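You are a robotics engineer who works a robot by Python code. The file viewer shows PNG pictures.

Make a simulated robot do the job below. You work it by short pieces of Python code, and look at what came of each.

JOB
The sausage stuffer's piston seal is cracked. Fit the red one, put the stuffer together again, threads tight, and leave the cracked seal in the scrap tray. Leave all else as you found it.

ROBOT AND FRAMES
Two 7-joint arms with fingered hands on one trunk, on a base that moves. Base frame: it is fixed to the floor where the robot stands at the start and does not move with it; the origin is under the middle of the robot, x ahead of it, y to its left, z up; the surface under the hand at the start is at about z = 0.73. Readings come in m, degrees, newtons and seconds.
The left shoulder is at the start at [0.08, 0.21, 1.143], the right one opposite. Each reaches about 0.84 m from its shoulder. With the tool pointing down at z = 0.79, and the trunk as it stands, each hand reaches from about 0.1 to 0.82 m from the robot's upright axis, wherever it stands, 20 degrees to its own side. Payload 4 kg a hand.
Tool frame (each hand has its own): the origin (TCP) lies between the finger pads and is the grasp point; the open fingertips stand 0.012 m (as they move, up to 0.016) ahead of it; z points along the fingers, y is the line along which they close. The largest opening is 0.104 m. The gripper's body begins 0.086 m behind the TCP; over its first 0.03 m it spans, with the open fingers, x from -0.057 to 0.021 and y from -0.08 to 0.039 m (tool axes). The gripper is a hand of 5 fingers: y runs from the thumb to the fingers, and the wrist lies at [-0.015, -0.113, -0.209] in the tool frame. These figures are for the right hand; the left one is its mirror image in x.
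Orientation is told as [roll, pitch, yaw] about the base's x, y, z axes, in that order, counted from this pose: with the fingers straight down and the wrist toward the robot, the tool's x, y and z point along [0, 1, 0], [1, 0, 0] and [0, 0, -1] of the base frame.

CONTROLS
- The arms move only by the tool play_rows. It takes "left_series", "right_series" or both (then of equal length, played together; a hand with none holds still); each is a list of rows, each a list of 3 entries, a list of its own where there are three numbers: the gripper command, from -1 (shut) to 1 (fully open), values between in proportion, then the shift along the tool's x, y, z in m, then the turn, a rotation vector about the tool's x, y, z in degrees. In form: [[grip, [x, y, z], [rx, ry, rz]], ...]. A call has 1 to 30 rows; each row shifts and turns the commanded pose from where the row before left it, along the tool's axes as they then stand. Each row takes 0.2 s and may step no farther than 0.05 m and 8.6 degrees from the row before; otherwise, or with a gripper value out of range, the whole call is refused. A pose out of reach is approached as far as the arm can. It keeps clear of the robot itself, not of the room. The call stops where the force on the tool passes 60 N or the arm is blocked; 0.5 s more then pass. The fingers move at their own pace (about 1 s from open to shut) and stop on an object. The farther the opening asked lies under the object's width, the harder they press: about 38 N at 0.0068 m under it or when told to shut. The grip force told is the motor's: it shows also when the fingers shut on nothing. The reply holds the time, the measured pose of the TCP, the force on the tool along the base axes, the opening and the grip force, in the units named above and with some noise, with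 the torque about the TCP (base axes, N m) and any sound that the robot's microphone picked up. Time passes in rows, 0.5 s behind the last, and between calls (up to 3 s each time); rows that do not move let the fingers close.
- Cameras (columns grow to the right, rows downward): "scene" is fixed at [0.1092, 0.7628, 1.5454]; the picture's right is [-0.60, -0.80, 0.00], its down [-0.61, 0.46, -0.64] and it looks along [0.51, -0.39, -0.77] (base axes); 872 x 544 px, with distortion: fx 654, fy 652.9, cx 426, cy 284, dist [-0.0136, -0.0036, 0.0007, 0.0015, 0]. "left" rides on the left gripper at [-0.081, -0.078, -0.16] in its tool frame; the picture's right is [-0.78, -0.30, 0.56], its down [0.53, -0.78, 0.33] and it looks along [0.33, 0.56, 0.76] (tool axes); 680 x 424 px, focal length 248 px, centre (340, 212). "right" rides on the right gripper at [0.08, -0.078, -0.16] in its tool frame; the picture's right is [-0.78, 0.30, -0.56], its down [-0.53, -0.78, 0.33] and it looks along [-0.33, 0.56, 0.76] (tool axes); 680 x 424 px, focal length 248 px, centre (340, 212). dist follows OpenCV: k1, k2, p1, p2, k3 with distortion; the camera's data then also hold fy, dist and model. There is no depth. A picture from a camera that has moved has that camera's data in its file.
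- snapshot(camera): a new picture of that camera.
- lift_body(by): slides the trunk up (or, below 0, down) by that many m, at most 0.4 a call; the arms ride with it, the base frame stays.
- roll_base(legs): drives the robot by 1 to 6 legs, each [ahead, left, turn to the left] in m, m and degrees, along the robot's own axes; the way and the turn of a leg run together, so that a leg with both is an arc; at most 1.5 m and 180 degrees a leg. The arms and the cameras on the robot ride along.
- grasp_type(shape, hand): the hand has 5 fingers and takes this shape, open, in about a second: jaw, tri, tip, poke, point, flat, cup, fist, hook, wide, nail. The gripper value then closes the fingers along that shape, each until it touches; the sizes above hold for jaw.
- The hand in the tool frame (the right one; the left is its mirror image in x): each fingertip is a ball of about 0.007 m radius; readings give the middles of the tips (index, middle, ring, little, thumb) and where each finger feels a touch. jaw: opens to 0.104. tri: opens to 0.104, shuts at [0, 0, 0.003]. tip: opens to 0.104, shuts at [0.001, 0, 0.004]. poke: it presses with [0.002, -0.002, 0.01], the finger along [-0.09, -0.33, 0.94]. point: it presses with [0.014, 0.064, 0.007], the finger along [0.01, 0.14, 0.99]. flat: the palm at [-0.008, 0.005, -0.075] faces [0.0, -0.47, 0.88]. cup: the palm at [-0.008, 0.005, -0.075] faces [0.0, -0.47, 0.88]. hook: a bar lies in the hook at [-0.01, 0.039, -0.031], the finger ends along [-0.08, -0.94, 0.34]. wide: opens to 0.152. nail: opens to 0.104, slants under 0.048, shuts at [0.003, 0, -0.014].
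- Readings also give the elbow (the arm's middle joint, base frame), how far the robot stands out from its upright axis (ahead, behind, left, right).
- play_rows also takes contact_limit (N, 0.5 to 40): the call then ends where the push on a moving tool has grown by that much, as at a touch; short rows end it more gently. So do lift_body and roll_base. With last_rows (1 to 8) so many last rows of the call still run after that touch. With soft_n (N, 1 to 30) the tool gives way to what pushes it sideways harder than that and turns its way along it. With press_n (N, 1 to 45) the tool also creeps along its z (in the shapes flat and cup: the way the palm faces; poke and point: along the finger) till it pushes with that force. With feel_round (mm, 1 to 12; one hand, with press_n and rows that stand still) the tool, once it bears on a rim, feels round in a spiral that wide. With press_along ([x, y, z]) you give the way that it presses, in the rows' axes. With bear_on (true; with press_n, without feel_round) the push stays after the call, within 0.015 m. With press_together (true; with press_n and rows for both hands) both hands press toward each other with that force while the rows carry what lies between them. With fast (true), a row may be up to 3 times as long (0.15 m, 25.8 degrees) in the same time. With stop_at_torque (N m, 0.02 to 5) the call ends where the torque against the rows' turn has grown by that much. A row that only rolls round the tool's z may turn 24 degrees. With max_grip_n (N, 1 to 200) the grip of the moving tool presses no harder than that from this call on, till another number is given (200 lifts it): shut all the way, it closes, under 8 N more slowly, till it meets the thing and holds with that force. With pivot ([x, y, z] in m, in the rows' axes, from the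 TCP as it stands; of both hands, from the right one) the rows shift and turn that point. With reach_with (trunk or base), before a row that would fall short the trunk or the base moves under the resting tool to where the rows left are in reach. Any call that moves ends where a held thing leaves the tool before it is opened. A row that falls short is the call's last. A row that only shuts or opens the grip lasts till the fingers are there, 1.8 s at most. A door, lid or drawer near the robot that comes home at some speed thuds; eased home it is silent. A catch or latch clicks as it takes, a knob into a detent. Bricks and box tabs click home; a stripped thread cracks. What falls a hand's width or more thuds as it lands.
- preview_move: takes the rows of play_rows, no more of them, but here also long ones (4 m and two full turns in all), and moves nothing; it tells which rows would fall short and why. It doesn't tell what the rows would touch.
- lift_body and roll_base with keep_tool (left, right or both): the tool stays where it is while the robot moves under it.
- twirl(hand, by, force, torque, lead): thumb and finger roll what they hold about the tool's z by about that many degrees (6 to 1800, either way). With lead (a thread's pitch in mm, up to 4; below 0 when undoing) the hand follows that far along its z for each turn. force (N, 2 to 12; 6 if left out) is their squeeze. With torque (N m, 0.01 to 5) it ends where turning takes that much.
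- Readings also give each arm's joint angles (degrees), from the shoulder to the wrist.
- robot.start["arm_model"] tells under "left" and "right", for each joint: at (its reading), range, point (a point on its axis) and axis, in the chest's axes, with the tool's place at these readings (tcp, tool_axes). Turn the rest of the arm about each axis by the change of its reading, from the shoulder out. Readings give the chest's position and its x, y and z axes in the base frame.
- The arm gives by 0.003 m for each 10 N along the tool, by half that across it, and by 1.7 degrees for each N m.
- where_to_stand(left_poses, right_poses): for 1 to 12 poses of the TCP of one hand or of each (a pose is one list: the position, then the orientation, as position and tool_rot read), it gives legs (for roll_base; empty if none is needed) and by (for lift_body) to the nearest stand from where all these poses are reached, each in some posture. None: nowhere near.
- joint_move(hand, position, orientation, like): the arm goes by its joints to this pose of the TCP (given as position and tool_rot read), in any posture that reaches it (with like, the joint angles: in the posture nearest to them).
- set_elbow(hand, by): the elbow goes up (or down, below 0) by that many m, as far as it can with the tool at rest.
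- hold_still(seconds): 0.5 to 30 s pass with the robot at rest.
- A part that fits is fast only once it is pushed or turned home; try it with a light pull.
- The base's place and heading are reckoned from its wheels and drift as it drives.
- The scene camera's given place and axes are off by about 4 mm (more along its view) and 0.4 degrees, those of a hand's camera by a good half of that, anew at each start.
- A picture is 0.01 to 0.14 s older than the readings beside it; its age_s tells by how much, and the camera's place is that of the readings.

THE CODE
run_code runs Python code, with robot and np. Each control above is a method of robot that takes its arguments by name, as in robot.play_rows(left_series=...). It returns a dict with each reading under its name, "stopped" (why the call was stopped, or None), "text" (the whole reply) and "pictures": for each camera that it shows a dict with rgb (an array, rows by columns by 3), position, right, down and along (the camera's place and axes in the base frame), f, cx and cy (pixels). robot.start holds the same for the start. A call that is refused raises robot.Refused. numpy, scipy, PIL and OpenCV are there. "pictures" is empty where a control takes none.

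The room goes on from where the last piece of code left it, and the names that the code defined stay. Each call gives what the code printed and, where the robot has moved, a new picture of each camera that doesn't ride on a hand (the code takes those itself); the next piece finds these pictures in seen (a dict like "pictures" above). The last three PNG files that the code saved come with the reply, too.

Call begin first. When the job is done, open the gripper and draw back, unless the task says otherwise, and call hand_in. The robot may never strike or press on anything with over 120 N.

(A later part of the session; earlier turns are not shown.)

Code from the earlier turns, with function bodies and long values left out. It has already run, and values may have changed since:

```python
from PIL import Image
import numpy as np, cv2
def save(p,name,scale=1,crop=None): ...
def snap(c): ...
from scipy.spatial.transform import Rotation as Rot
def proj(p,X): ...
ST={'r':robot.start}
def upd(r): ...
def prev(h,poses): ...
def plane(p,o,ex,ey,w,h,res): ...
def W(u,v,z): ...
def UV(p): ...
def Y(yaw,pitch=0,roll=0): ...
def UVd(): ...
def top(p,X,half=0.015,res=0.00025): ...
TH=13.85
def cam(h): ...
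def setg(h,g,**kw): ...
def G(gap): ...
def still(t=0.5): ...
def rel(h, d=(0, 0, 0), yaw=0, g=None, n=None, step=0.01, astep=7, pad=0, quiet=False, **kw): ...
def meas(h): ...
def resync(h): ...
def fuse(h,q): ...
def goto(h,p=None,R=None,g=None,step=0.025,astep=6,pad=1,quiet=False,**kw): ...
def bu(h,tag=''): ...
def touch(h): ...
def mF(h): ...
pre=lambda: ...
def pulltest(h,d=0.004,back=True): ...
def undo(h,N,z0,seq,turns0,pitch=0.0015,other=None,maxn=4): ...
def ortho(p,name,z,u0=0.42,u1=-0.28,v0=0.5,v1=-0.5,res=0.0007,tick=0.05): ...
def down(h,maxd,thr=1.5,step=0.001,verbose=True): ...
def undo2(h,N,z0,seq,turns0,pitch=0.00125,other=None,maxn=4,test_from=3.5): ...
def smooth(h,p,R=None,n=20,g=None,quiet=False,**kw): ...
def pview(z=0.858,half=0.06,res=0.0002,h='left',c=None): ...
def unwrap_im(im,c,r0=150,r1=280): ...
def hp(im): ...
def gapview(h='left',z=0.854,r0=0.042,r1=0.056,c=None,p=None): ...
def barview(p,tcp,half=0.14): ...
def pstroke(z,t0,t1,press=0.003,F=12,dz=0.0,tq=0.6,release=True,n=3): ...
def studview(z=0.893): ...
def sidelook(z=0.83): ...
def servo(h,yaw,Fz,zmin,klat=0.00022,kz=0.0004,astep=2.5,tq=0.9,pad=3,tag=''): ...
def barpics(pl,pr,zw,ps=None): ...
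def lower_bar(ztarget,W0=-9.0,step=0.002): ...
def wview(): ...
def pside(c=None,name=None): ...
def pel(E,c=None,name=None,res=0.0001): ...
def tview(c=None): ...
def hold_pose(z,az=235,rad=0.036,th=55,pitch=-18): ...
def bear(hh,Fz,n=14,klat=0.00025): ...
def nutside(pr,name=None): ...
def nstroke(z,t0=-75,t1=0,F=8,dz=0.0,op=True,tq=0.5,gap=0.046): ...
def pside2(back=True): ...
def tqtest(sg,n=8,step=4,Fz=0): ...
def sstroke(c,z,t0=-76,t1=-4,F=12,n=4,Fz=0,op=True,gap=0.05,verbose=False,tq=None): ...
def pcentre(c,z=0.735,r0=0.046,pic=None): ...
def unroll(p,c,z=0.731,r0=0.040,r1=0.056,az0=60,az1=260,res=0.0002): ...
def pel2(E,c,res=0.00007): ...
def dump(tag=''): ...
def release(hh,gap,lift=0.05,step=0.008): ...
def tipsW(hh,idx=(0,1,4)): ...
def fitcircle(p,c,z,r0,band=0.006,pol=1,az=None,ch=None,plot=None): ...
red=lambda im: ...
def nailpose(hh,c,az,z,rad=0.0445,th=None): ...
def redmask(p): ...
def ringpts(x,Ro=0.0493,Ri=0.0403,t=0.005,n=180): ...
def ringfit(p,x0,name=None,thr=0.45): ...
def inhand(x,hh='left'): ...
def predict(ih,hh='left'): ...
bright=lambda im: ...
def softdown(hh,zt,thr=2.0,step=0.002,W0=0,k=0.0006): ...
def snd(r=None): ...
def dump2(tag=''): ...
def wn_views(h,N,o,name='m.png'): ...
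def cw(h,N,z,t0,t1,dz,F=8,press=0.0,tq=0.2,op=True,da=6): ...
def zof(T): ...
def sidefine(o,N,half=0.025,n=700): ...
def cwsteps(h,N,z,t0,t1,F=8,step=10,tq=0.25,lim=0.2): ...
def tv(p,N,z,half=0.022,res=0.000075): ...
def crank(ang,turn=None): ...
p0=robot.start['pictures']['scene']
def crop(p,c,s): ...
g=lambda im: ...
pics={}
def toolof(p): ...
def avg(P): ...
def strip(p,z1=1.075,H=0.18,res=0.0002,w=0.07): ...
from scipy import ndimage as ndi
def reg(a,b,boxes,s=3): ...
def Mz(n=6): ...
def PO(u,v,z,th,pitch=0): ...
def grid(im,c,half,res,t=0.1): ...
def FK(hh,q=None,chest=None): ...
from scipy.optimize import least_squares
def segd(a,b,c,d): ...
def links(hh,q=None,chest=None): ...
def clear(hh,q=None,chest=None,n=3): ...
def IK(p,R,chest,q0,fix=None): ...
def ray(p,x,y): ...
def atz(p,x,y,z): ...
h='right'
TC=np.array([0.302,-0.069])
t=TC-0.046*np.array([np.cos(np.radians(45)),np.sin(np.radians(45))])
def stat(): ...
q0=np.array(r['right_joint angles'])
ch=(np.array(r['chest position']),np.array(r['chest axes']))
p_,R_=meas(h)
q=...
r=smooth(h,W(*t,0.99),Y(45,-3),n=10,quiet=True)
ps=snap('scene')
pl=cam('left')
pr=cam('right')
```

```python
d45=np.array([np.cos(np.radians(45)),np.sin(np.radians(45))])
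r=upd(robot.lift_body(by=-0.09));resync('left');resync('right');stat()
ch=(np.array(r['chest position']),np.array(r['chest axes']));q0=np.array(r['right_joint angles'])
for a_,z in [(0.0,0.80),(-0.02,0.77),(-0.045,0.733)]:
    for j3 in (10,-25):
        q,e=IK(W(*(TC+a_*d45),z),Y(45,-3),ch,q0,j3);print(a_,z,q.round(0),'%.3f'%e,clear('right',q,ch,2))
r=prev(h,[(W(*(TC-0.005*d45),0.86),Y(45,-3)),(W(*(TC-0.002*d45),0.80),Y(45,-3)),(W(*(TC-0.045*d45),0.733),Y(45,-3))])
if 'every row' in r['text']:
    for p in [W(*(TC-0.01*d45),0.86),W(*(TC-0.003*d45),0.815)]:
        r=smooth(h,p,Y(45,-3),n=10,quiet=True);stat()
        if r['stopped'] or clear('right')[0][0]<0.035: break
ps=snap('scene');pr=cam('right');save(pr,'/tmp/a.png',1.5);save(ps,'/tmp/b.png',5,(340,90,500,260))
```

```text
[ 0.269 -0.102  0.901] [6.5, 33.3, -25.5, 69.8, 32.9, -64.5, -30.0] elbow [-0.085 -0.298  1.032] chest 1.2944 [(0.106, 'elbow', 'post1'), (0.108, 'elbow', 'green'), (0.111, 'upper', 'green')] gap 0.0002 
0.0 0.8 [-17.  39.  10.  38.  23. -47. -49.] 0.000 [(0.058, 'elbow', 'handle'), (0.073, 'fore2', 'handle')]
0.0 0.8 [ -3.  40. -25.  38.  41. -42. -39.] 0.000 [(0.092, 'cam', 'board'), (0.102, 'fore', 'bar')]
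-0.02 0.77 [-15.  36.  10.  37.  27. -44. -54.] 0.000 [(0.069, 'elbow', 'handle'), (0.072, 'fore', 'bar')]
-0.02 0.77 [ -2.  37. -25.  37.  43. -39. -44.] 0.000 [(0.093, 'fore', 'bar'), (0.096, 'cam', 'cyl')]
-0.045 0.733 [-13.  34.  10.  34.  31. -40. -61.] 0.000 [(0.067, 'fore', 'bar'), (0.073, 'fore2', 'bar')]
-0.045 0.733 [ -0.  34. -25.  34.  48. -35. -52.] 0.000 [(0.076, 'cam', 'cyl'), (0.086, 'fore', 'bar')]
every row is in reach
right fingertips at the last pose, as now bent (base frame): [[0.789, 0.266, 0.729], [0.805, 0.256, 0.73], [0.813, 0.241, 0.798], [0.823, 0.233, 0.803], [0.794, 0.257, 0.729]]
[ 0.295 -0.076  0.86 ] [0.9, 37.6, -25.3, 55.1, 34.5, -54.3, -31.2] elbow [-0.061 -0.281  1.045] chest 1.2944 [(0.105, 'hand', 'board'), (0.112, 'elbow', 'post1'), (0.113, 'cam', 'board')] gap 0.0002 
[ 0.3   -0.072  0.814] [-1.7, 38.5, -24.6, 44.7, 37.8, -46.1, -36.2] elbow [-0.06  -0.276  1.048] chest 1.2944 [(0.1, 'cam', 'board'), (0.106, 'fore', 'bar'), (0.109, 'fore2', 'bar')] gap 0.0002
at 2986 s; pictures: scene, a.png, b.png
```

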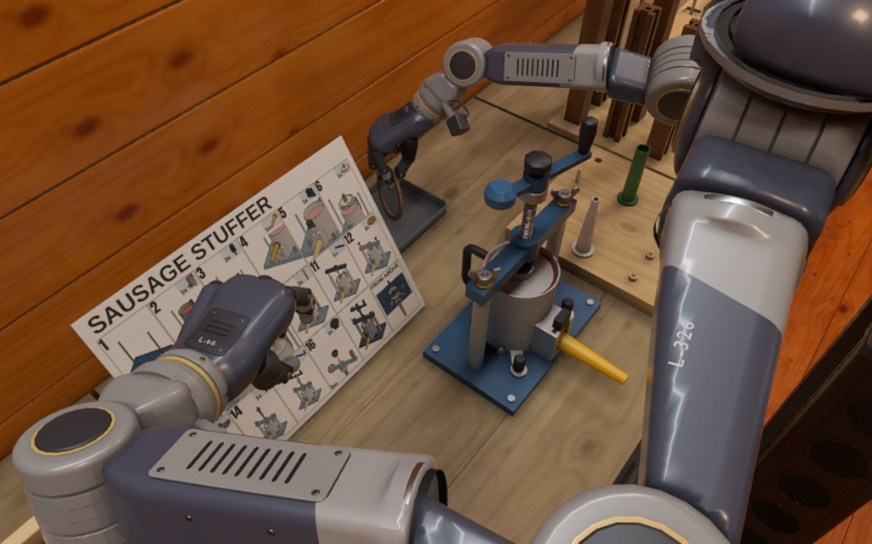

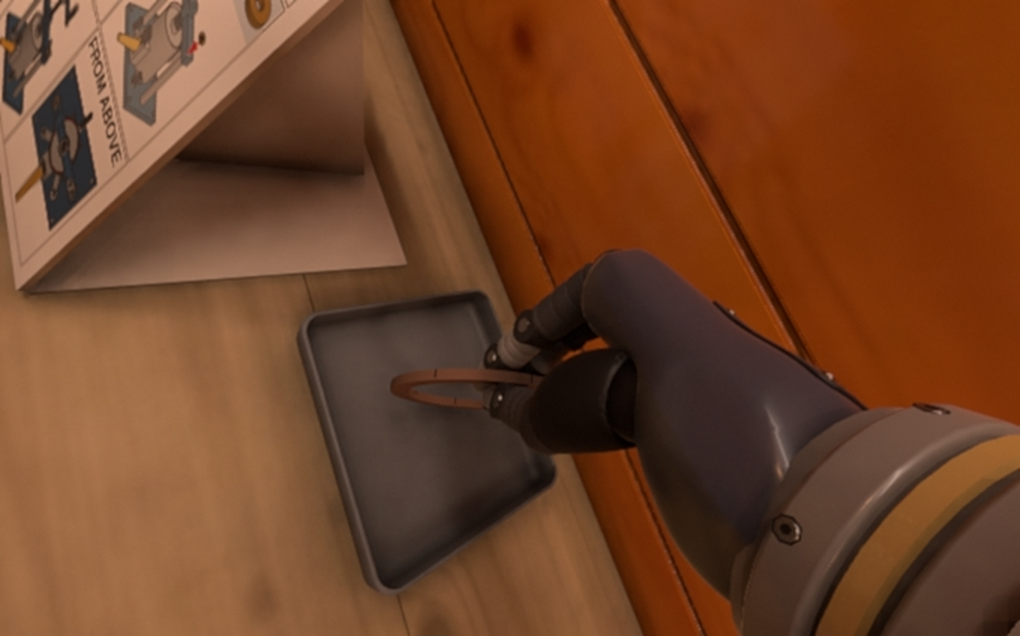

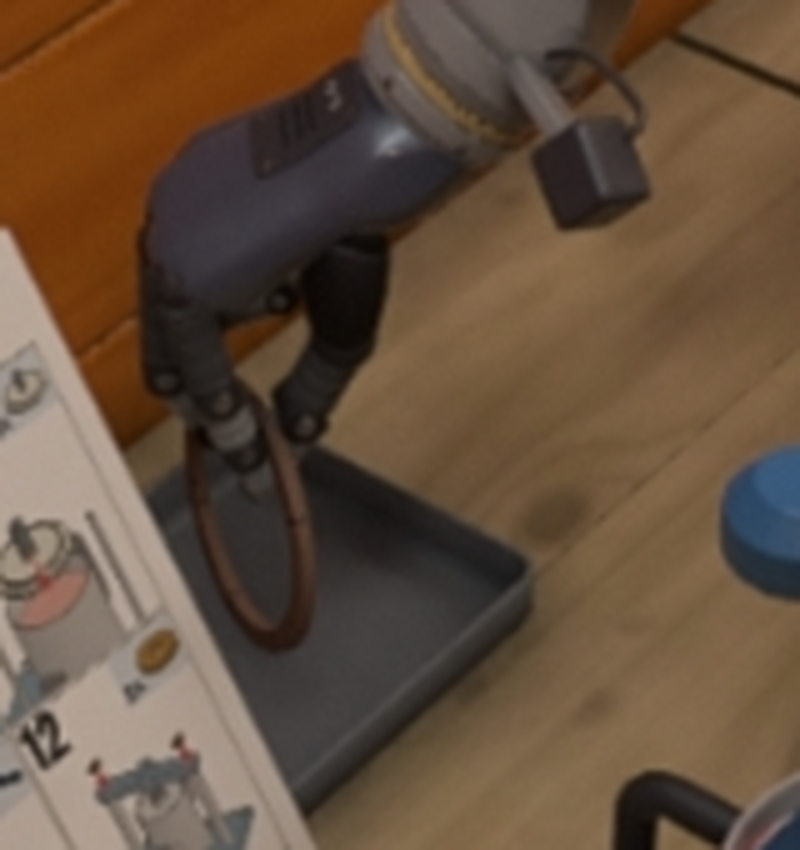

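```python
A1=np.array([(398,386),(440,375),(480,377),(520,379),(430,399),(470,403)])/1.5
A2=np.array([(278,637),(302,560),(288,480),(255,405),(196,470),(207,545),(240,612)])/5+[340,90]
pm,Rm=meas(h)
def ringpts(x):
    R=Rm@Rot.from_rotvec([x[3],x[4],0]).as_matrix();a=np.linspace(0,2*np.pi,720)
    return pm+Rm@x[:3]+0.045*(np.cos(a)[:,None]*R[:,0]+np.sin(a)[:,None]*R[:,1])
def f(x):
    X=ringpts(x);e=[]
    for p,A_,o in ((pr,A1,0),(ps,A2,x[5:7])):
        uv=proj(p,X)+o;e+=list(np.linalg.norm(uv[None]-A_[:,None],axis=2).min(1))
    top_=Rm.T@(X[np.argmax(X[:,2])]-pm)
    return np.array(e+list(x[5:7]/5)+[(top_[1]+0.002)/0.004,(top_[2]+0.015)/0.004])
s=least_squares(f,[0,0.01,0.03,1.3,0,0,0],x_scale=[0.01]*3+[0.2]*2+[2,2],diff_step=1e-2)
X=ringpts(s.x);print(s.x.round(3),s.fun.round(1));lo=X[np.argmin(X[:,2])];print('low',UV(lo).round(3),'top',UV(X[np.argmax(X[:,2])]).round(3),'tool',(Rm.T@(lo-pm)).round(3))
grid(top(pr,W(*TC,0.745),0.12,0.0004),TC,0.12,0.0004,0.05).save('/tmp/a.png')
```

```text
[-0.003  0.006  0.028  1.417 -0.539 -2.654  2.782] [ 0.2  0.6  0.6  0.7  0.3  0.1  0.1  0.1  0.2  0.4  0.4  0.6  0.3 -0.5
  0.6  1.6 -0.5]
low [ 0.309 -0.064  0.742] top [ 0.306 -0.072  0.831] tool [-0.001  0.008  0.073]
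at 2986 s; pictures: a.png
```

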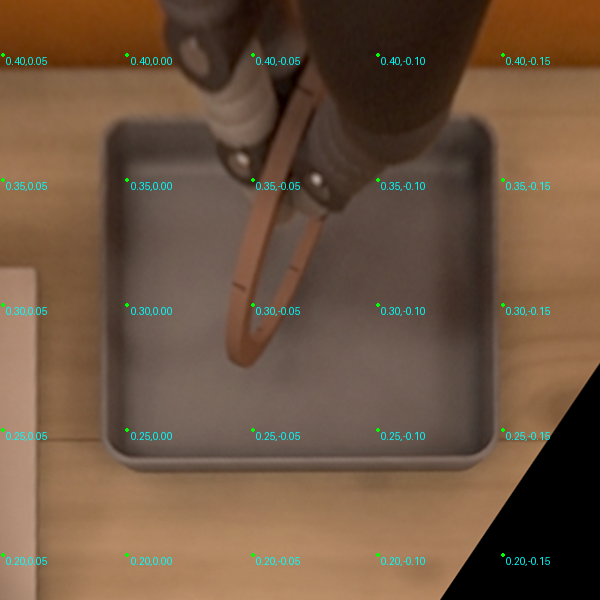

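```python
way=[(0.313,-0.040,0.812),(0.313,-0.040,0.799),(0.304,-0.060,0.793),(0.295,-0.079,0.779)]
r=prev(h,[(W(*w),Y(45,-3)) for w in way+[(0.285,-0.100,0.74)]])
ims=[];ims2=[]
for w in way:
    r=goto(h,W(*w),Y(45,-3),step=0.003,pad=2,contact_limit=3,quiet=True);stat()
    pr=cam('right');ps=snap('scene');ims.append(g(crop(ps,(355,130,465,260),3)));ims2.append(g(crop(pr,(190,170,410,400),2))[::1,:][:,:440])
    if r['stopped'] or clear('right')[0][0]<0.035: break
Image.fromarray(np.hstack(ims)).save('/tmp/a.png');Image.fromarray(np.hstack(ims2[-3:])).save('/tmp/b.png')
```

```text
every row is in reach
right fingertips at the last pose, as now bent (base frame): [[0.803, 0.271, 0.736], [0.819, 0.26, 0.737], [0.828, 0.245, 0.806], [0.837, 0.237, 0.811], [0.809, 0.262, 0.738]]
[ 0.312 -0.039  0.811] [-7.3, 43.6, -24.2, 35.7, 39.0, -41.7, -34.9] elbow [-0.039 -0.258  1.063] chest 1.2944 [(0.066, 'cam', 'board'), (0.09, 'elbow', 'handle'), (0.093, 'hand', 'board')] gap 0.0002 
 r uvz [ 0.3124 -0.0407  0.798 ] d [0. 0. 0.] rp [ 0.  -2.8] th 44.8 F [0.8 0.1 0. ] M [0.04 0.03 0.  ] gap 0.0002 gf 11.6 STOP stopped in row 7 (right hand): the held thing left the tool; the commanded pose is now the measured one
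  > left_mean force: [0.08, 0.34, 0.28]
  > right_mean force: [0.39, 0.06, 0.44]
  > stopped in row 7 (right hand): the held thing left the tool; the commanded pose is now the measured one
[ 0.312 -0.041  0.798] [-8.2, 44.2, -23.6, 31.9, 40.8, -39.3, -37.5] elbow [-0.038 -0.253  1.066] chest 1.2944 [(0.063, 'cam', 'board'), (0.086, 'elbow', 'handle'), (0.093, 'fore', 'handle')] gap 0.0002 stopped in row 7 (right hand): the held thing left the tool; the commanded pose is now the measured one
at 2991 s; pictures: scene, a.png, b.png
```

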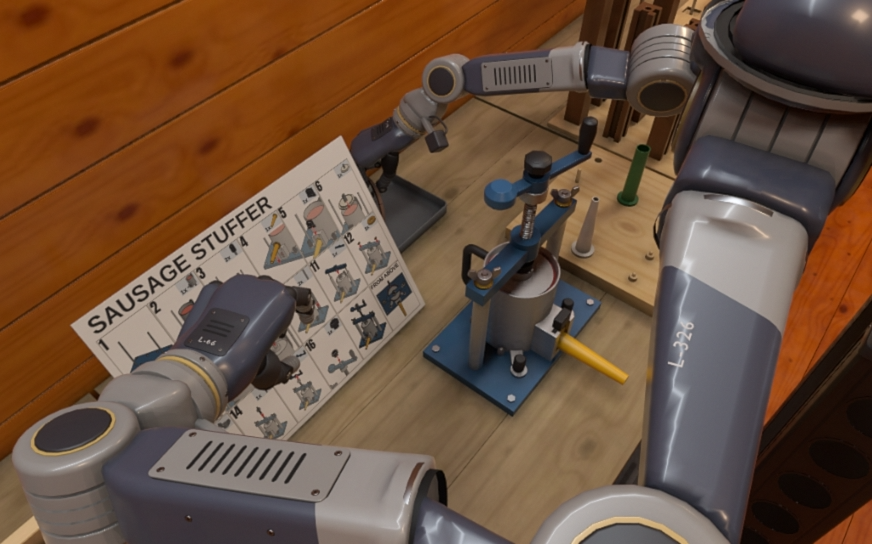

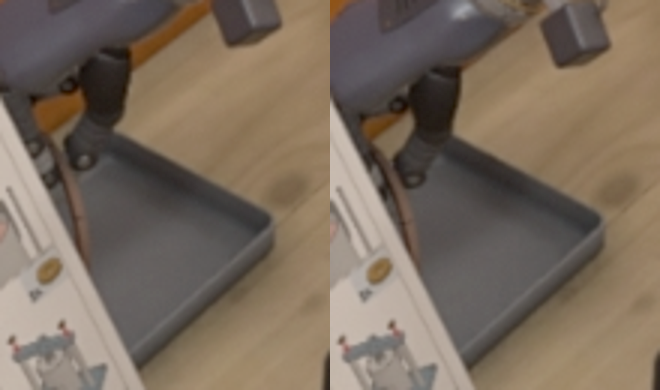

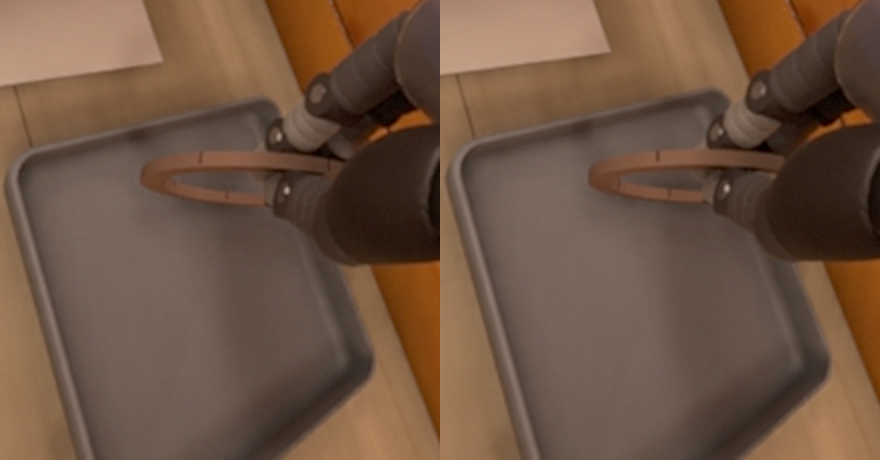

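```python
ims=[];ims2=[]
for w in [(0.304,-0.060,0.794),(0.296,-0.078,0.781),(0.290,-0.091,0.764)]:
    for k in range(3):
        r=goto(h,W(*w),Y(45,-3),step=0.003,pad=2,contact_limit=3,quiet=True)
        if not (r['stopped'] and 'held thing' in r['stopped']): break
    stat();print(mF(h),touch(h),snd())
    pr=cam('right');ps=snap('scene');ims.append(g(crop(ps,(355,130,465,260),4)));ims2.append(g(crop(pr,(190,150,410,400),2)))
    if r['stopped'] or clear('right')[0][0]<0.035: break
Image.fromarray(np.hstack(ims)).save('/tmp/a.png');Image.fromarray(np.hstack(ims2[-3:])).save('/tmp/b.png')
```

```text
[ 0.303 -0.06   0.793] [-5.0, 40.7, -23.6, 36.9, 40.1, -41.1, -38.7] elbow [-0.048 -0.266  1.054] chest 1.2944 [(0.084, 'cam', 'board'), (0.097, 'fore', 'bar'), (0.1, 'elbow', 'handle')] gap 0.0002 
[-0.33 -0.51  0.45] [[0.008, 0.0008, -0.0155], None, None, None, [0.0065, -0.0039, -0.0196]] 
[ 0.297 -0.078  0.78 ] [-2.7, 38.4, -23.3, 38.0, 41.2, -40.9, -42.1] elbow [-0.062 -0.273  1.048] chest 1.2944 [(0.097, 'fore', 'bar'), (0.102, 'cam', 'board'), (0.102, 'fore2', 'bar')] gap 0.0002 
[-0.37 -0.08 -0.15] None 
[ 0.292 -0.091  0.764] [-1.6, 37.0, -22.6, 36.6, 43.8, -39.5, -47.1] elbow [-0.069 -0.275  1.042] chest 1.2944 [(0.095, 'fore', 'bar'), (0.099, 'cam', 'cyl'), (0.101, 'fore2', 'bar')] gap 0.0002 
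[-0.27 -0.13  0.15] None
at 2998 s; pictures: scene, a.png, b.png
```

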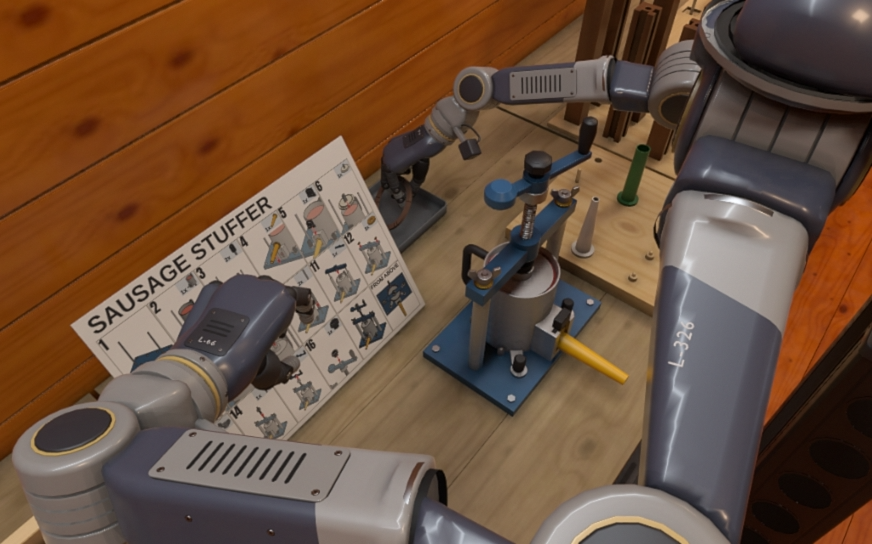

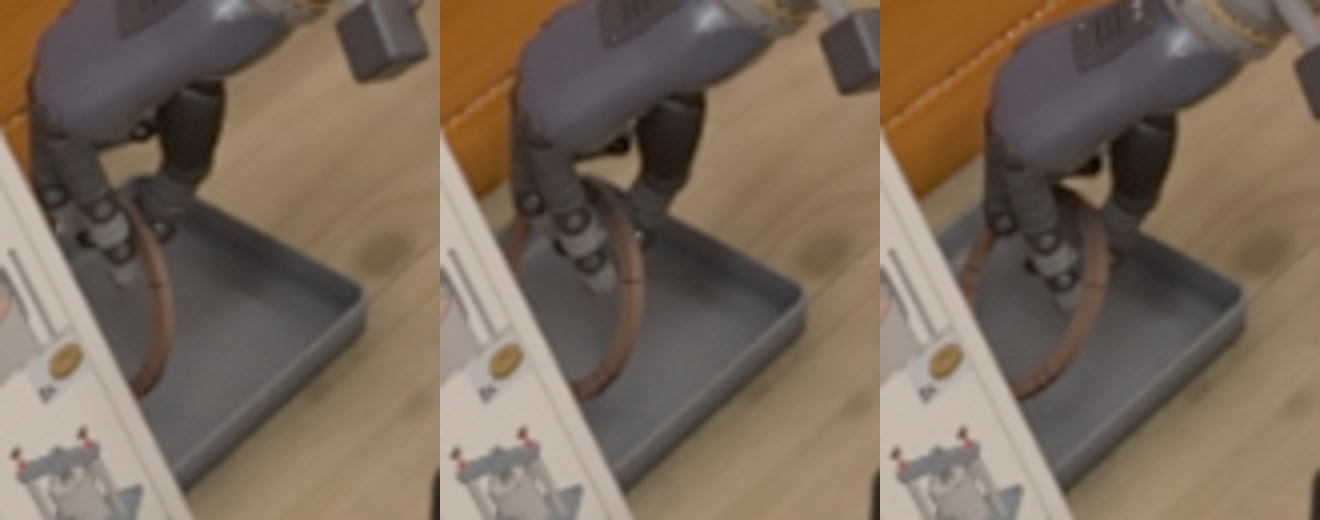

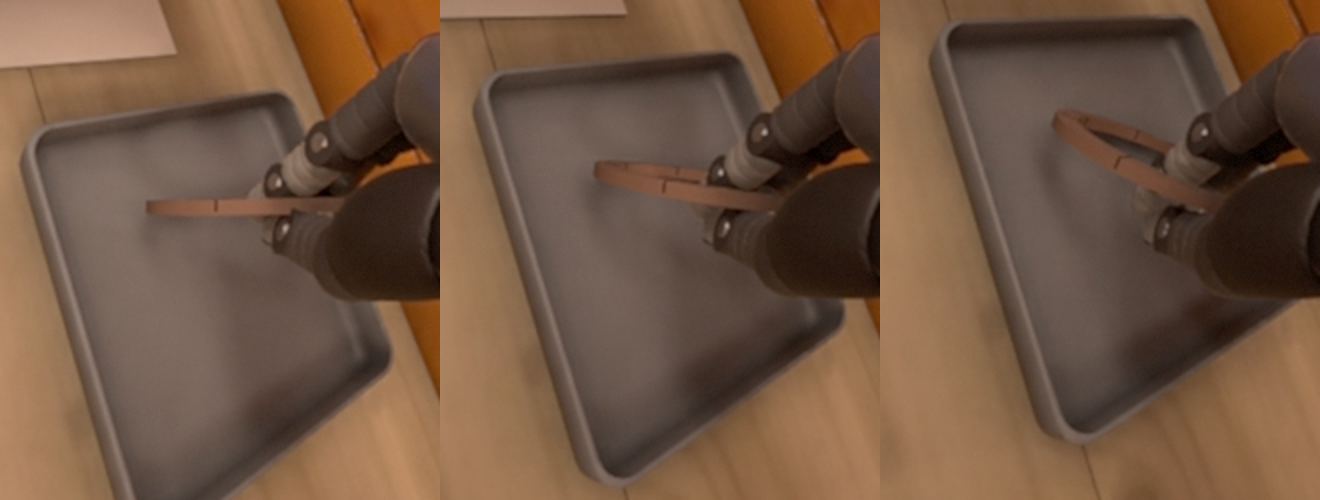

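```python
A1=np.array([(180,122),(245,165),(320,198),(255,135),(220,121)])/2+[190,150]
A2=np.array([(142,388),(195,340),(218,270),(195,205),(95,270),(108,240)])/4+[355,130]
pm,Rm=meas(h)
def f(x):
    X=ringpts(x);e=[]
    for p,A_,o in ((pr,A1,0),(ps,A2,x[5:7])):
        uv=proj(p,X)+o;e+=list(np.linalg.norm(uv[None]-A_[:,None],axis=2).min(1))
    return np.array(e+list((x[5:7]-[-2.6,2.8])/2)+[(X[:,2].min()-0.727)/0.003])
best=None
for x0 in ([0,0.025,0.005,0.9,-0.4,-2.6,2.8],[0,0.03,0.01,0.7,-0.5,-2.6,2.8],[0.01,0.02,0.0,1.0,-0.2,-2.6,2.8]):
    s=least_squares(f,np.array(x0)+1e-3,x_scale=[0.01]*3+[0.2]*2+[2,2],jac='3-point')
    if best is None or s.cost<best.cost: best=s
s=best;X=ringpts(s.x);print(s.x.round(3),s.fun.round(1));lo=UV(X[np.argmin(X[:,2])]);hi=UV(X[np.argmax(X[:,2])]);print('low',lo.round(3),'top',hi.round(3),'top in tool',(Rm.T@(X[np.argmax(X[:,2])]-pm)).round(3))
n=(hi-lo)[:2];n/=np.linalg.norm(n);print('would lie at',lo[:2]+0.045*n,n)
grid(top(pr,W(*TC,0.724),0.12,0.0004),TC,0.12,0.0004,0.05).save('/tmp/a.png')
```

```text
[ 0.009  0.024  0.003  0.926 -0.222 -2.49   2.363] [ 0.1  0.1  0.1  0.4  0.4  0.6  0.2  0.6  0.5  0.1  0.3  0.1 -0.2  0.1]
low [ 0.316 -0.044  0.727] top [ 0.288 -0.091  0.798] top in tool [ 0.003 -0.001 -0.034]
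would lie at [ 0.2932 -0.0821] [-0.517 -0.856]
at 2998 s; pictures: a.png
```

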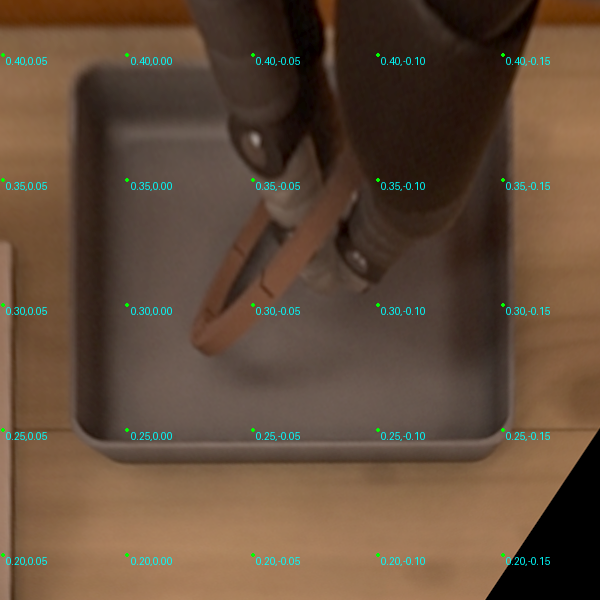

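```python
for w in [(0.293,-0.103,0.755),(0.293,-0.110,0.746)]:
    for k in range(3):
        r=goto(h,W(*w),Y(45,-3),step=0.002,pad=2,contact_limit=3,quiet=True)
        if not (r['stopped'] and 'held thing' in r['stopped']): break
    stat();print(mF(h),touch(h),snd())
    if r['stopped']: break
pr=cam('right');ps=snap('scene')
Image.fromarray(np.hstack([g(crop(ps,(355,130,465,260),5)),g(crop(pr,(190,140,410,400),3))[:650]])).save('/tmp/a.png')
grid(top(pr,W(*TC,0.724),0.12,0.0004),TC,0.12,0.0004,0.05).save('/tmp/b.png')
```

```text
[ 0.293 -0.103  0.755] [-0.9, 37.6, -21.7, 33.4, 46.5, -38.5, -51.6] elbow [-0.063 -0.277  1.043] chest 1.2944 [(0.1, 'fore', 'bar'), (0.103, 'cam', 'cyl'), (0.105, 'fore2', 'bar')] gap 0.0002 
[ 0.15  0.36 -0.31] None 
[ 0.295 -0.11   0.747] [-0.8, 38.0, -21.1, 31.1, 48.4, -37.6, -54.6] elbow [-0.064 -0.279  1.048] chest 1.2944 [(0.101, 'fore', 'bar'), (0.103, 'cam', 'cyl'), (0.106, 'fore2', 'bar')] gap 0.0002 
[ 0.14 -0.13  0.03] None
at 3005 s; pictures: scene, a.png, b.png
```

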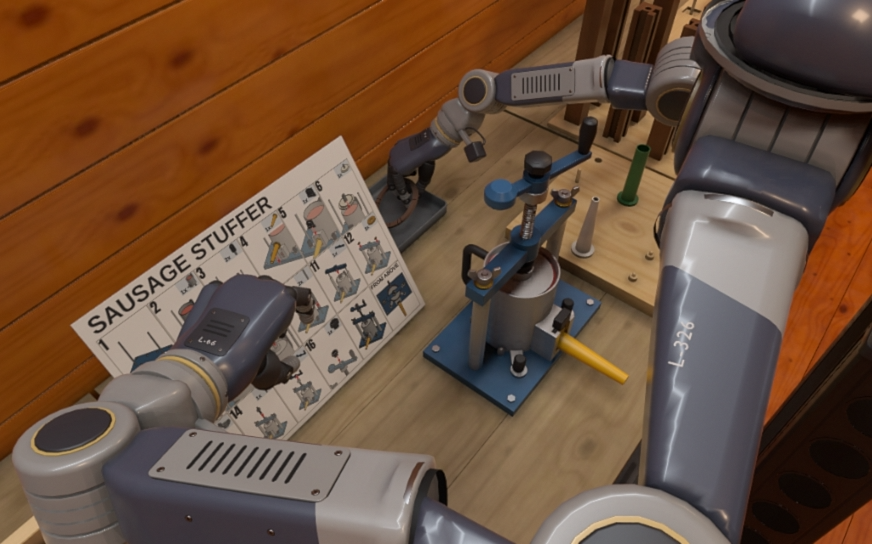

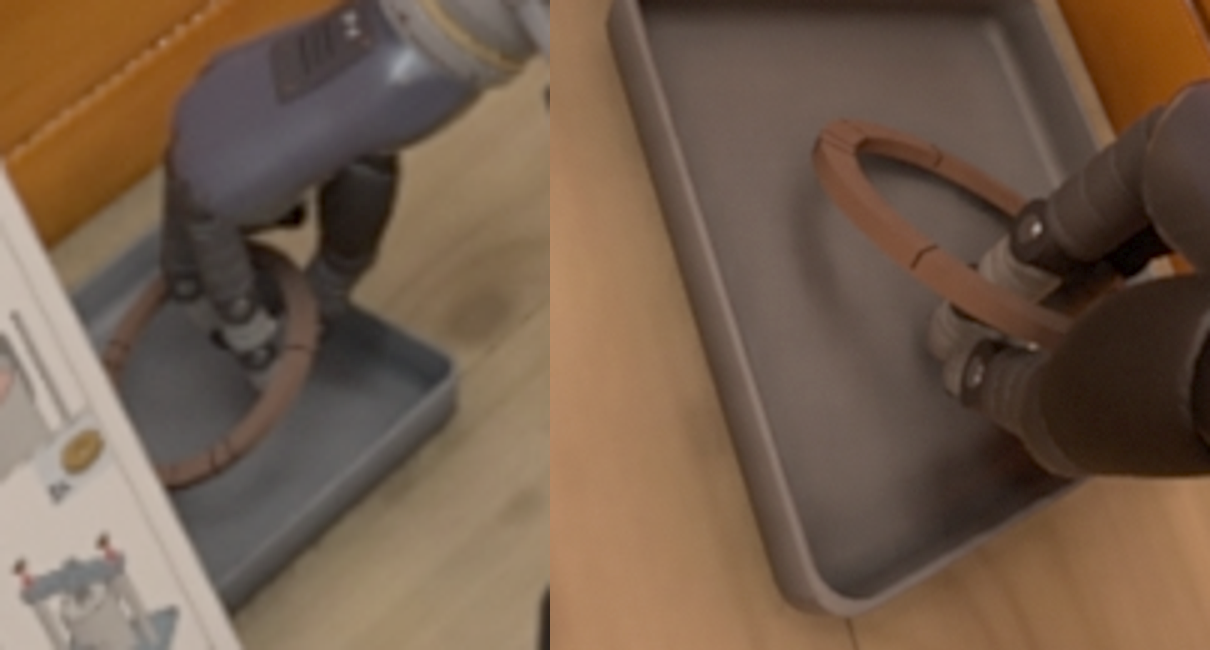

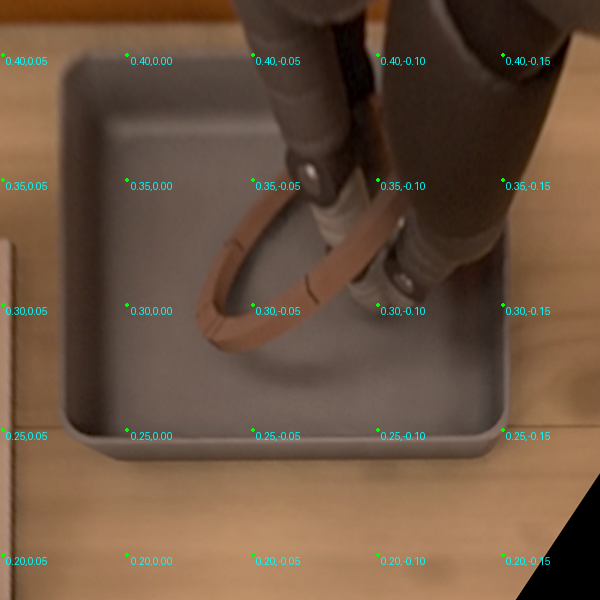

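```python
ims=[];ims2=[]
for gp in (0.012,0.026,0.04):
    setg(h,G(gp));s1=snd();still(0.8);print(gp,s1,snd(),mF(h),touch(h),ST['r']['stopped'])
    pr=cam('right');ps=snap('scene');ims.append(g(crop(ps,(355,130,465,260),4)));ims2.append(g(crop(pr,(190,140,410,400),2)))
Image.fromarray(np.hstack(ims)).save('/tmp/a.png');Image.fromarray(np.hstack(ims2[-3:])).save('/tmp/b.png')
```

```text
0.012   [ 0.23  0.19 -0.02] None None
0.026   [-0.18 -0.22 -0.18] None None
0.04   [ 0.17 -0.23  0.13] None None
at 3012 s; pictures: scene, a.png, b.png
```

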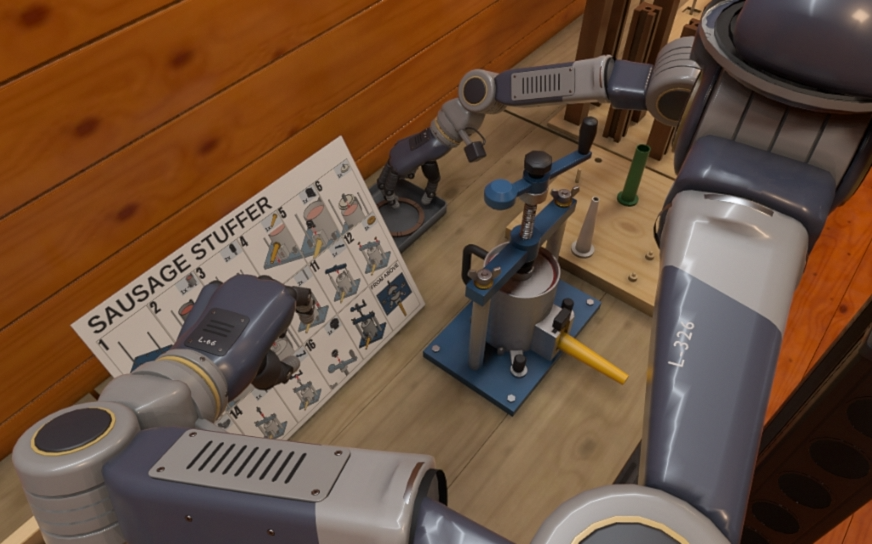

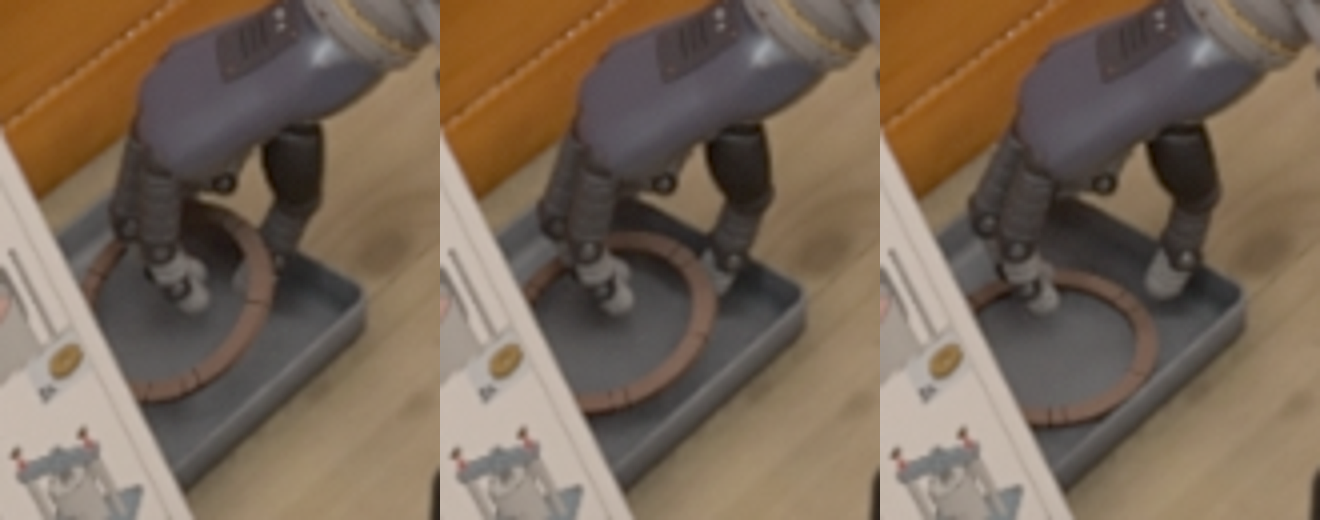

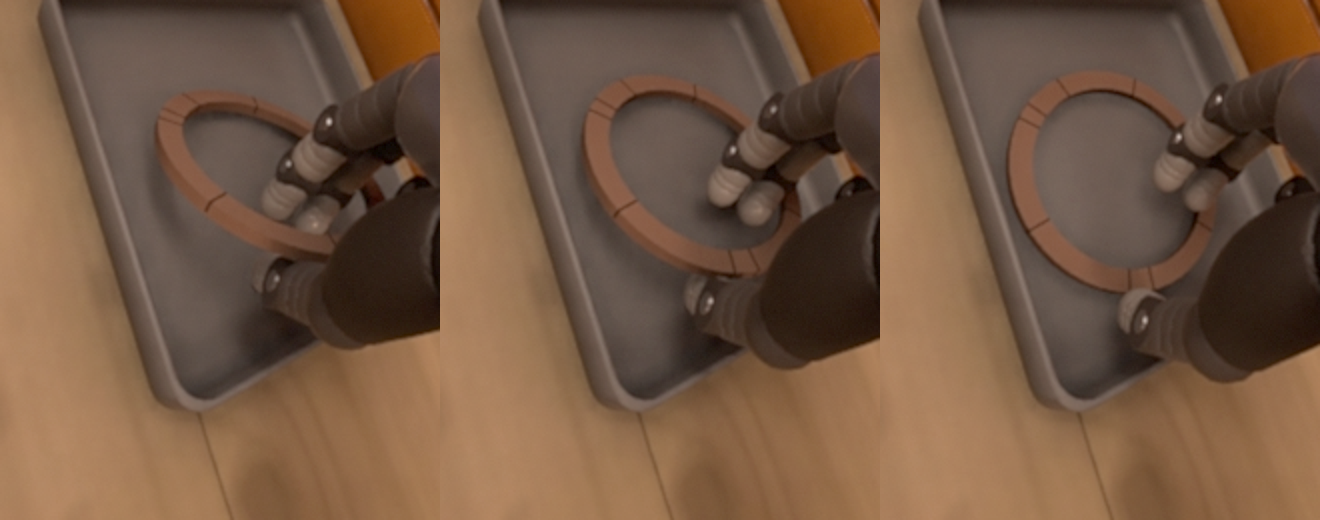

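```python
r=goto(h,W(0.285,-0.125,0.86),Y(45,-3),step=0.008,quiet=True) if False else rel(h,(0,0,0.05),step=0.006,quiet=True);stat()
r=smooth(h,W(0.26,-0.16,0.90),Y(40,-3),n=12,quiet=True);stat()
pr=cam('right');grid(top(pr,W(*TC,0.727),0.12,0.0004),TC,0.12,0.0004,0.05).save('/tmp/a.png')
r=upd(robot.lift_body(by=0.12));resync('left');resync('right');stat()
```

```text
[ 0.294 -0.111  0.795] [2.4, 35.7, -22.6, 44.9, 40.7, -46.3, -44.6] elbow [-0.07  -0.285  1.039] chest 1.2944 [(0.111, 'elbow', 'green'), (0.112, 'elbow', 'post1'), (0.113, 'fore', 'bar')] gap 0.0364 
[ 0.26  -0.159  0.901] [11.9, 27.9, -21.5, 76.4, 30.4, -67.5, -32.3] elbow [-0.113 -0.304  1.022] chest 1.2944 [(0.109, 'elbow', 'green'), (0.112, 'upper', 'green'), (0.114, 'elbow', 'post1')] gap 0.0364 
[ 0.259 -0.159  1.019] [12.8, 28.0, -23.0, 76.3, 30.9, -67.0, -32.0] elbow [-0.114 -0.307  1.14 ] chest 1.4138 [(0.136, 'elbow', 'post1'), (0.154, 'upper', 'post1'), (0.161, 'cam', 'handle')] gap 0.0364
at 3019 s; pictures: scene, a.png
```

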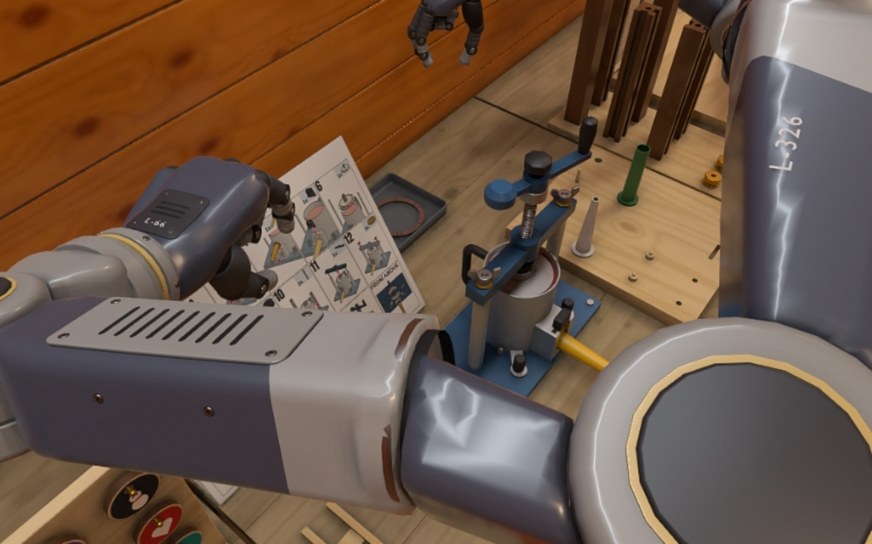

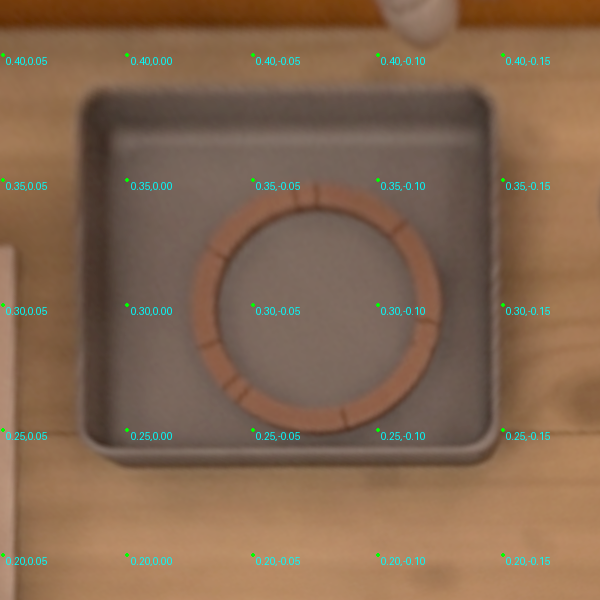

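```python
r=smooth(h,W(0.22,-0.23,1.12),Y(30,-3),n=14,quiet=True);stat()
if clear('right')[0][0]>0.06:
    r=upd(robot.roll_base(legs=[[-0.28,0.0,0]]));resync('left');resync('right');stat();print(r['robot x, y, heading'],snd())
```

```text
[ 0.22  -0.232  1.121] [20.3, 27.6, -18.4, 98.2, 27.6, -87.3, -22.5] elbow [-0.122 -0.317  1.139] chest 1.4138 [(0.132, 'elbow', 'post1'), (0.147, 'upper', 'post1'), (0.157, 'fore2', 'post1')] gap 0.0364 
[-0.061 -0.233  1.122] [20.3, 27.6, -18.4, 98.1, 27.6, -87.3, -22.5] elbow [-0.4   -0.323  1.141] chest 1.4149 [(0.15, 'hand', 'handle'), (0.213, 'hand', 'post1'), (0.221, 'hand', 'spindle')] gap 0.0364 
[-0.0496, 0.0908, 13.8]
at 3025 s; pictures: scene
```

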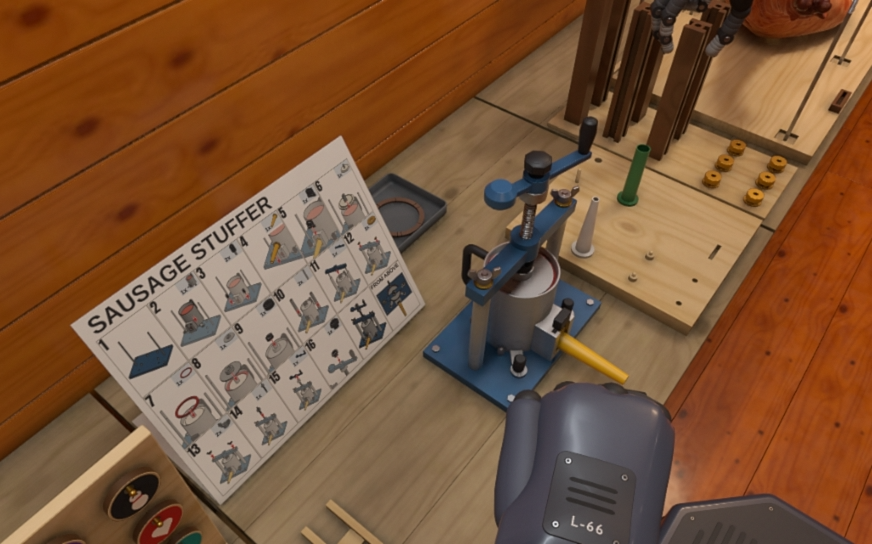

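```python
r=smooth(h,W(-0.17,-0.27,1.15),Y(25,-3),n=12,quiet=True);stat()
r=upd(robot.lift_body(by=-0.18));resync('left');resync('right');bu('left')
P_E1=toolof(pics['E1']);P_L2=toolof(pics['L2']);P_L1=toolof(pics['L1'])
for k,(p,R) in (('E1',P_E1),('L2',P_L2)): print(k,UV(p).round(3),R[:,2].round(2))
r=prev('left',[(W(-0.15,0.30,0.98),Y(-45,-35)),P_L2,(W(-0.08,0.24,0.85),Y(-30,-48)),P_E1])
SF=avg([snap('scene') for i in range(3)])
dif=np.abs(ndi.gaussian_filter(SF['rgb'].astype(float),(1,1,0))-ndi.gaussian_filter(p0['rgb'].astype(float),(1,1,0))).max(2)
Image.fromarray(np.vstack([SF['rgb'],np.repeat(np.clip(dif*4,0,255).astype(np.uint8)[...,None],3,2)])).save('/tmp/a.png')
```

```text
[-0.168 -0.27   1.148] [28.3, 15.0, -14.3, 122.6, 27.9, -101.9, -23.6] elbow [-0.461 -0.306  1.119] chest 1.4141 [(0.232, 'hand', 'handle'), (0.24, 'hand', 'post1'), (0.301, 'hand', 'spindle')] gap 0.0364 
 l uvz [-0.2474  0.3539  1.0005] d [0. 0. 0.] rp [ -0.4 -29.8] th -69.8 F [ 0.1 -0.2 -1.1] M [0.02 0.03 0.01] gap 0.028 gf 0.1 
E1 [-0.12   0.268  0.776] [ 0.81  0.05 -0.58]
L2 [0.019 0.209 0.891] [ 0.71 -0.23 -0.67]
every row is in reach
left fingertips at the last pose, as now bent (base frame): [[0.346, 0.527, 0.79], [0.288, 0.532, 0.799], [0.279, 0.548, 0.801], [0.272, 0.558, 0.804], [0.319, 0.526, 0.754]]
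at 3031 s; pictures: scene, a.png
```

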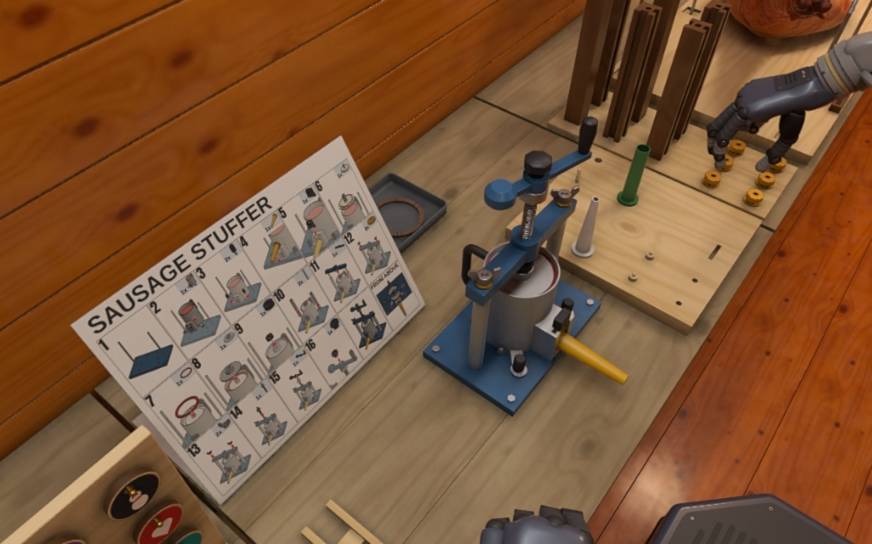

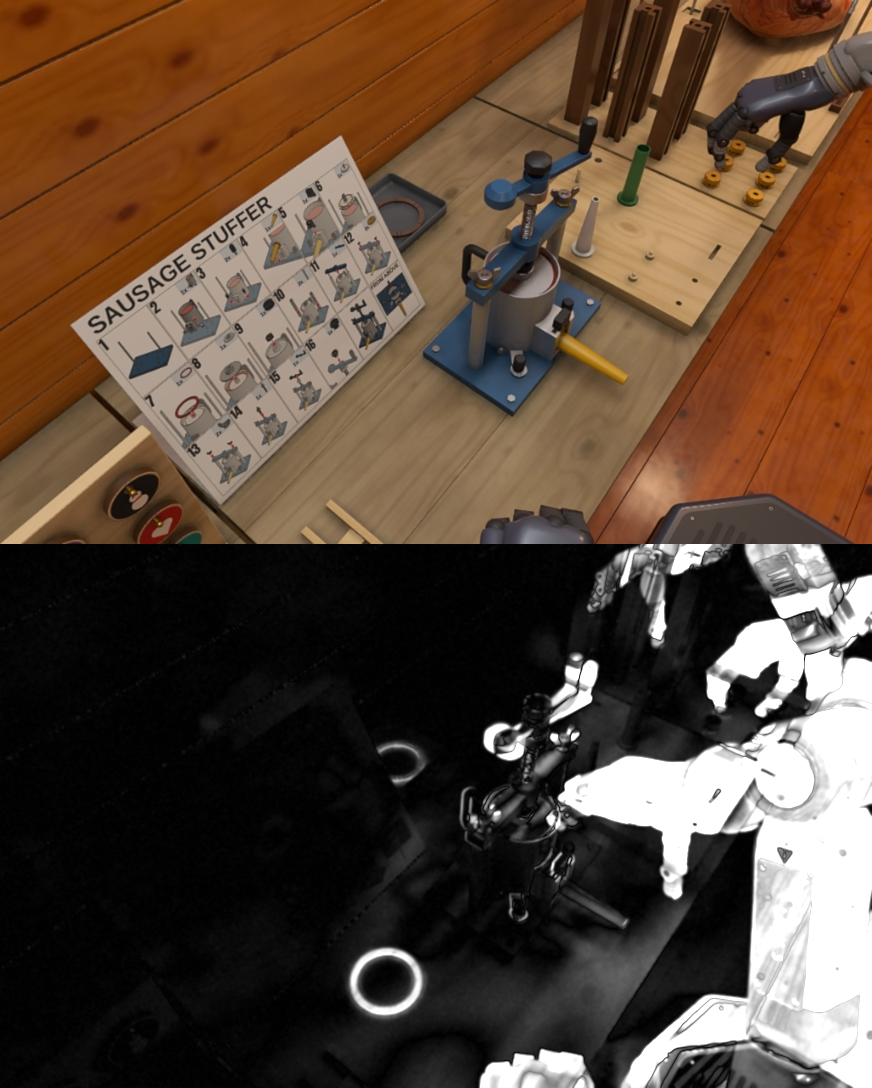

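```python
goto('left',W(-0.15,0.30,0.98),Y(-45,-35),step=0.015,quiet=True)
goto('left',*P_L2,step=0.012,pad=3,contact_limit=8)
F_L2=avg([snap('left') for i in range(3)])
goto('left',W(-0.08,0.24,0.85),Y(-30,-48),step=0.012,quiet=True)
goto('left',*P_E1,step=0.01,pad=3,contact_limit=8)
F_E1=avg([snap('left') for i in range(3)])
def side2(p,z1,H,w,res,c0=(0,0)):
    c=UV(p['position']);d=np.array(c0)-c[:2];d/=np.linalg.norm(d);U_,V_=UVd();rt=d[1]*U_-d[0]*V_
    return g(plane(p,W(*c0,z1)-rt*w/2,rt,[0,0,-1],w,H,res))
Image.fromarray(np.vstack([side2(p,0.99,0.15,0.3,0.00025) for p in (pics['L2'],F_L2)])).save('/tmp/a.png')
Image.fromarray(np.vstack([side2(p,0.86,0.16,0.3,0.00025,(-0.05,0)) for p in (pics['E1'],F_E1)])).save('/tmp/b.png')
Image.fromarray(np.vstack([side2(p,0.86,0.16,0.3,0.00025,(-0.03,0)) for p in (pics['L2'],F_L2)])).save('/tmp/c.png')
```

```text
l uvz [0.019  0.209  0.8911] d [0.3 0.2 0.1] rp [ -0.2 -47.7] th -31.4 F [0.4 0.  0. ] M [-0.02  0.01  0.03] gap 0.028 gf 0.1 
  > left_mean force: [-0.18, -0.19, -0.13]
  > right_mean force: [0.01, 0.06, 0.11]
 l uvz [-0.1206  0.2677  0.7769] d [-0.1 -0.   1. ] rp [  0.1 -54.7] th -10.0 F [ 0.4  0.  -0.2] M [-0.01  0.03 -0.02] gap 0.028 gf 0.0 
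  > left_mean force: [0.32, -0.15, -0.43]
  > right_mean force: [-0.36, -0.1, -0.04]
at 3051 s; pictures: scene, a.png, b.png, c.png
```

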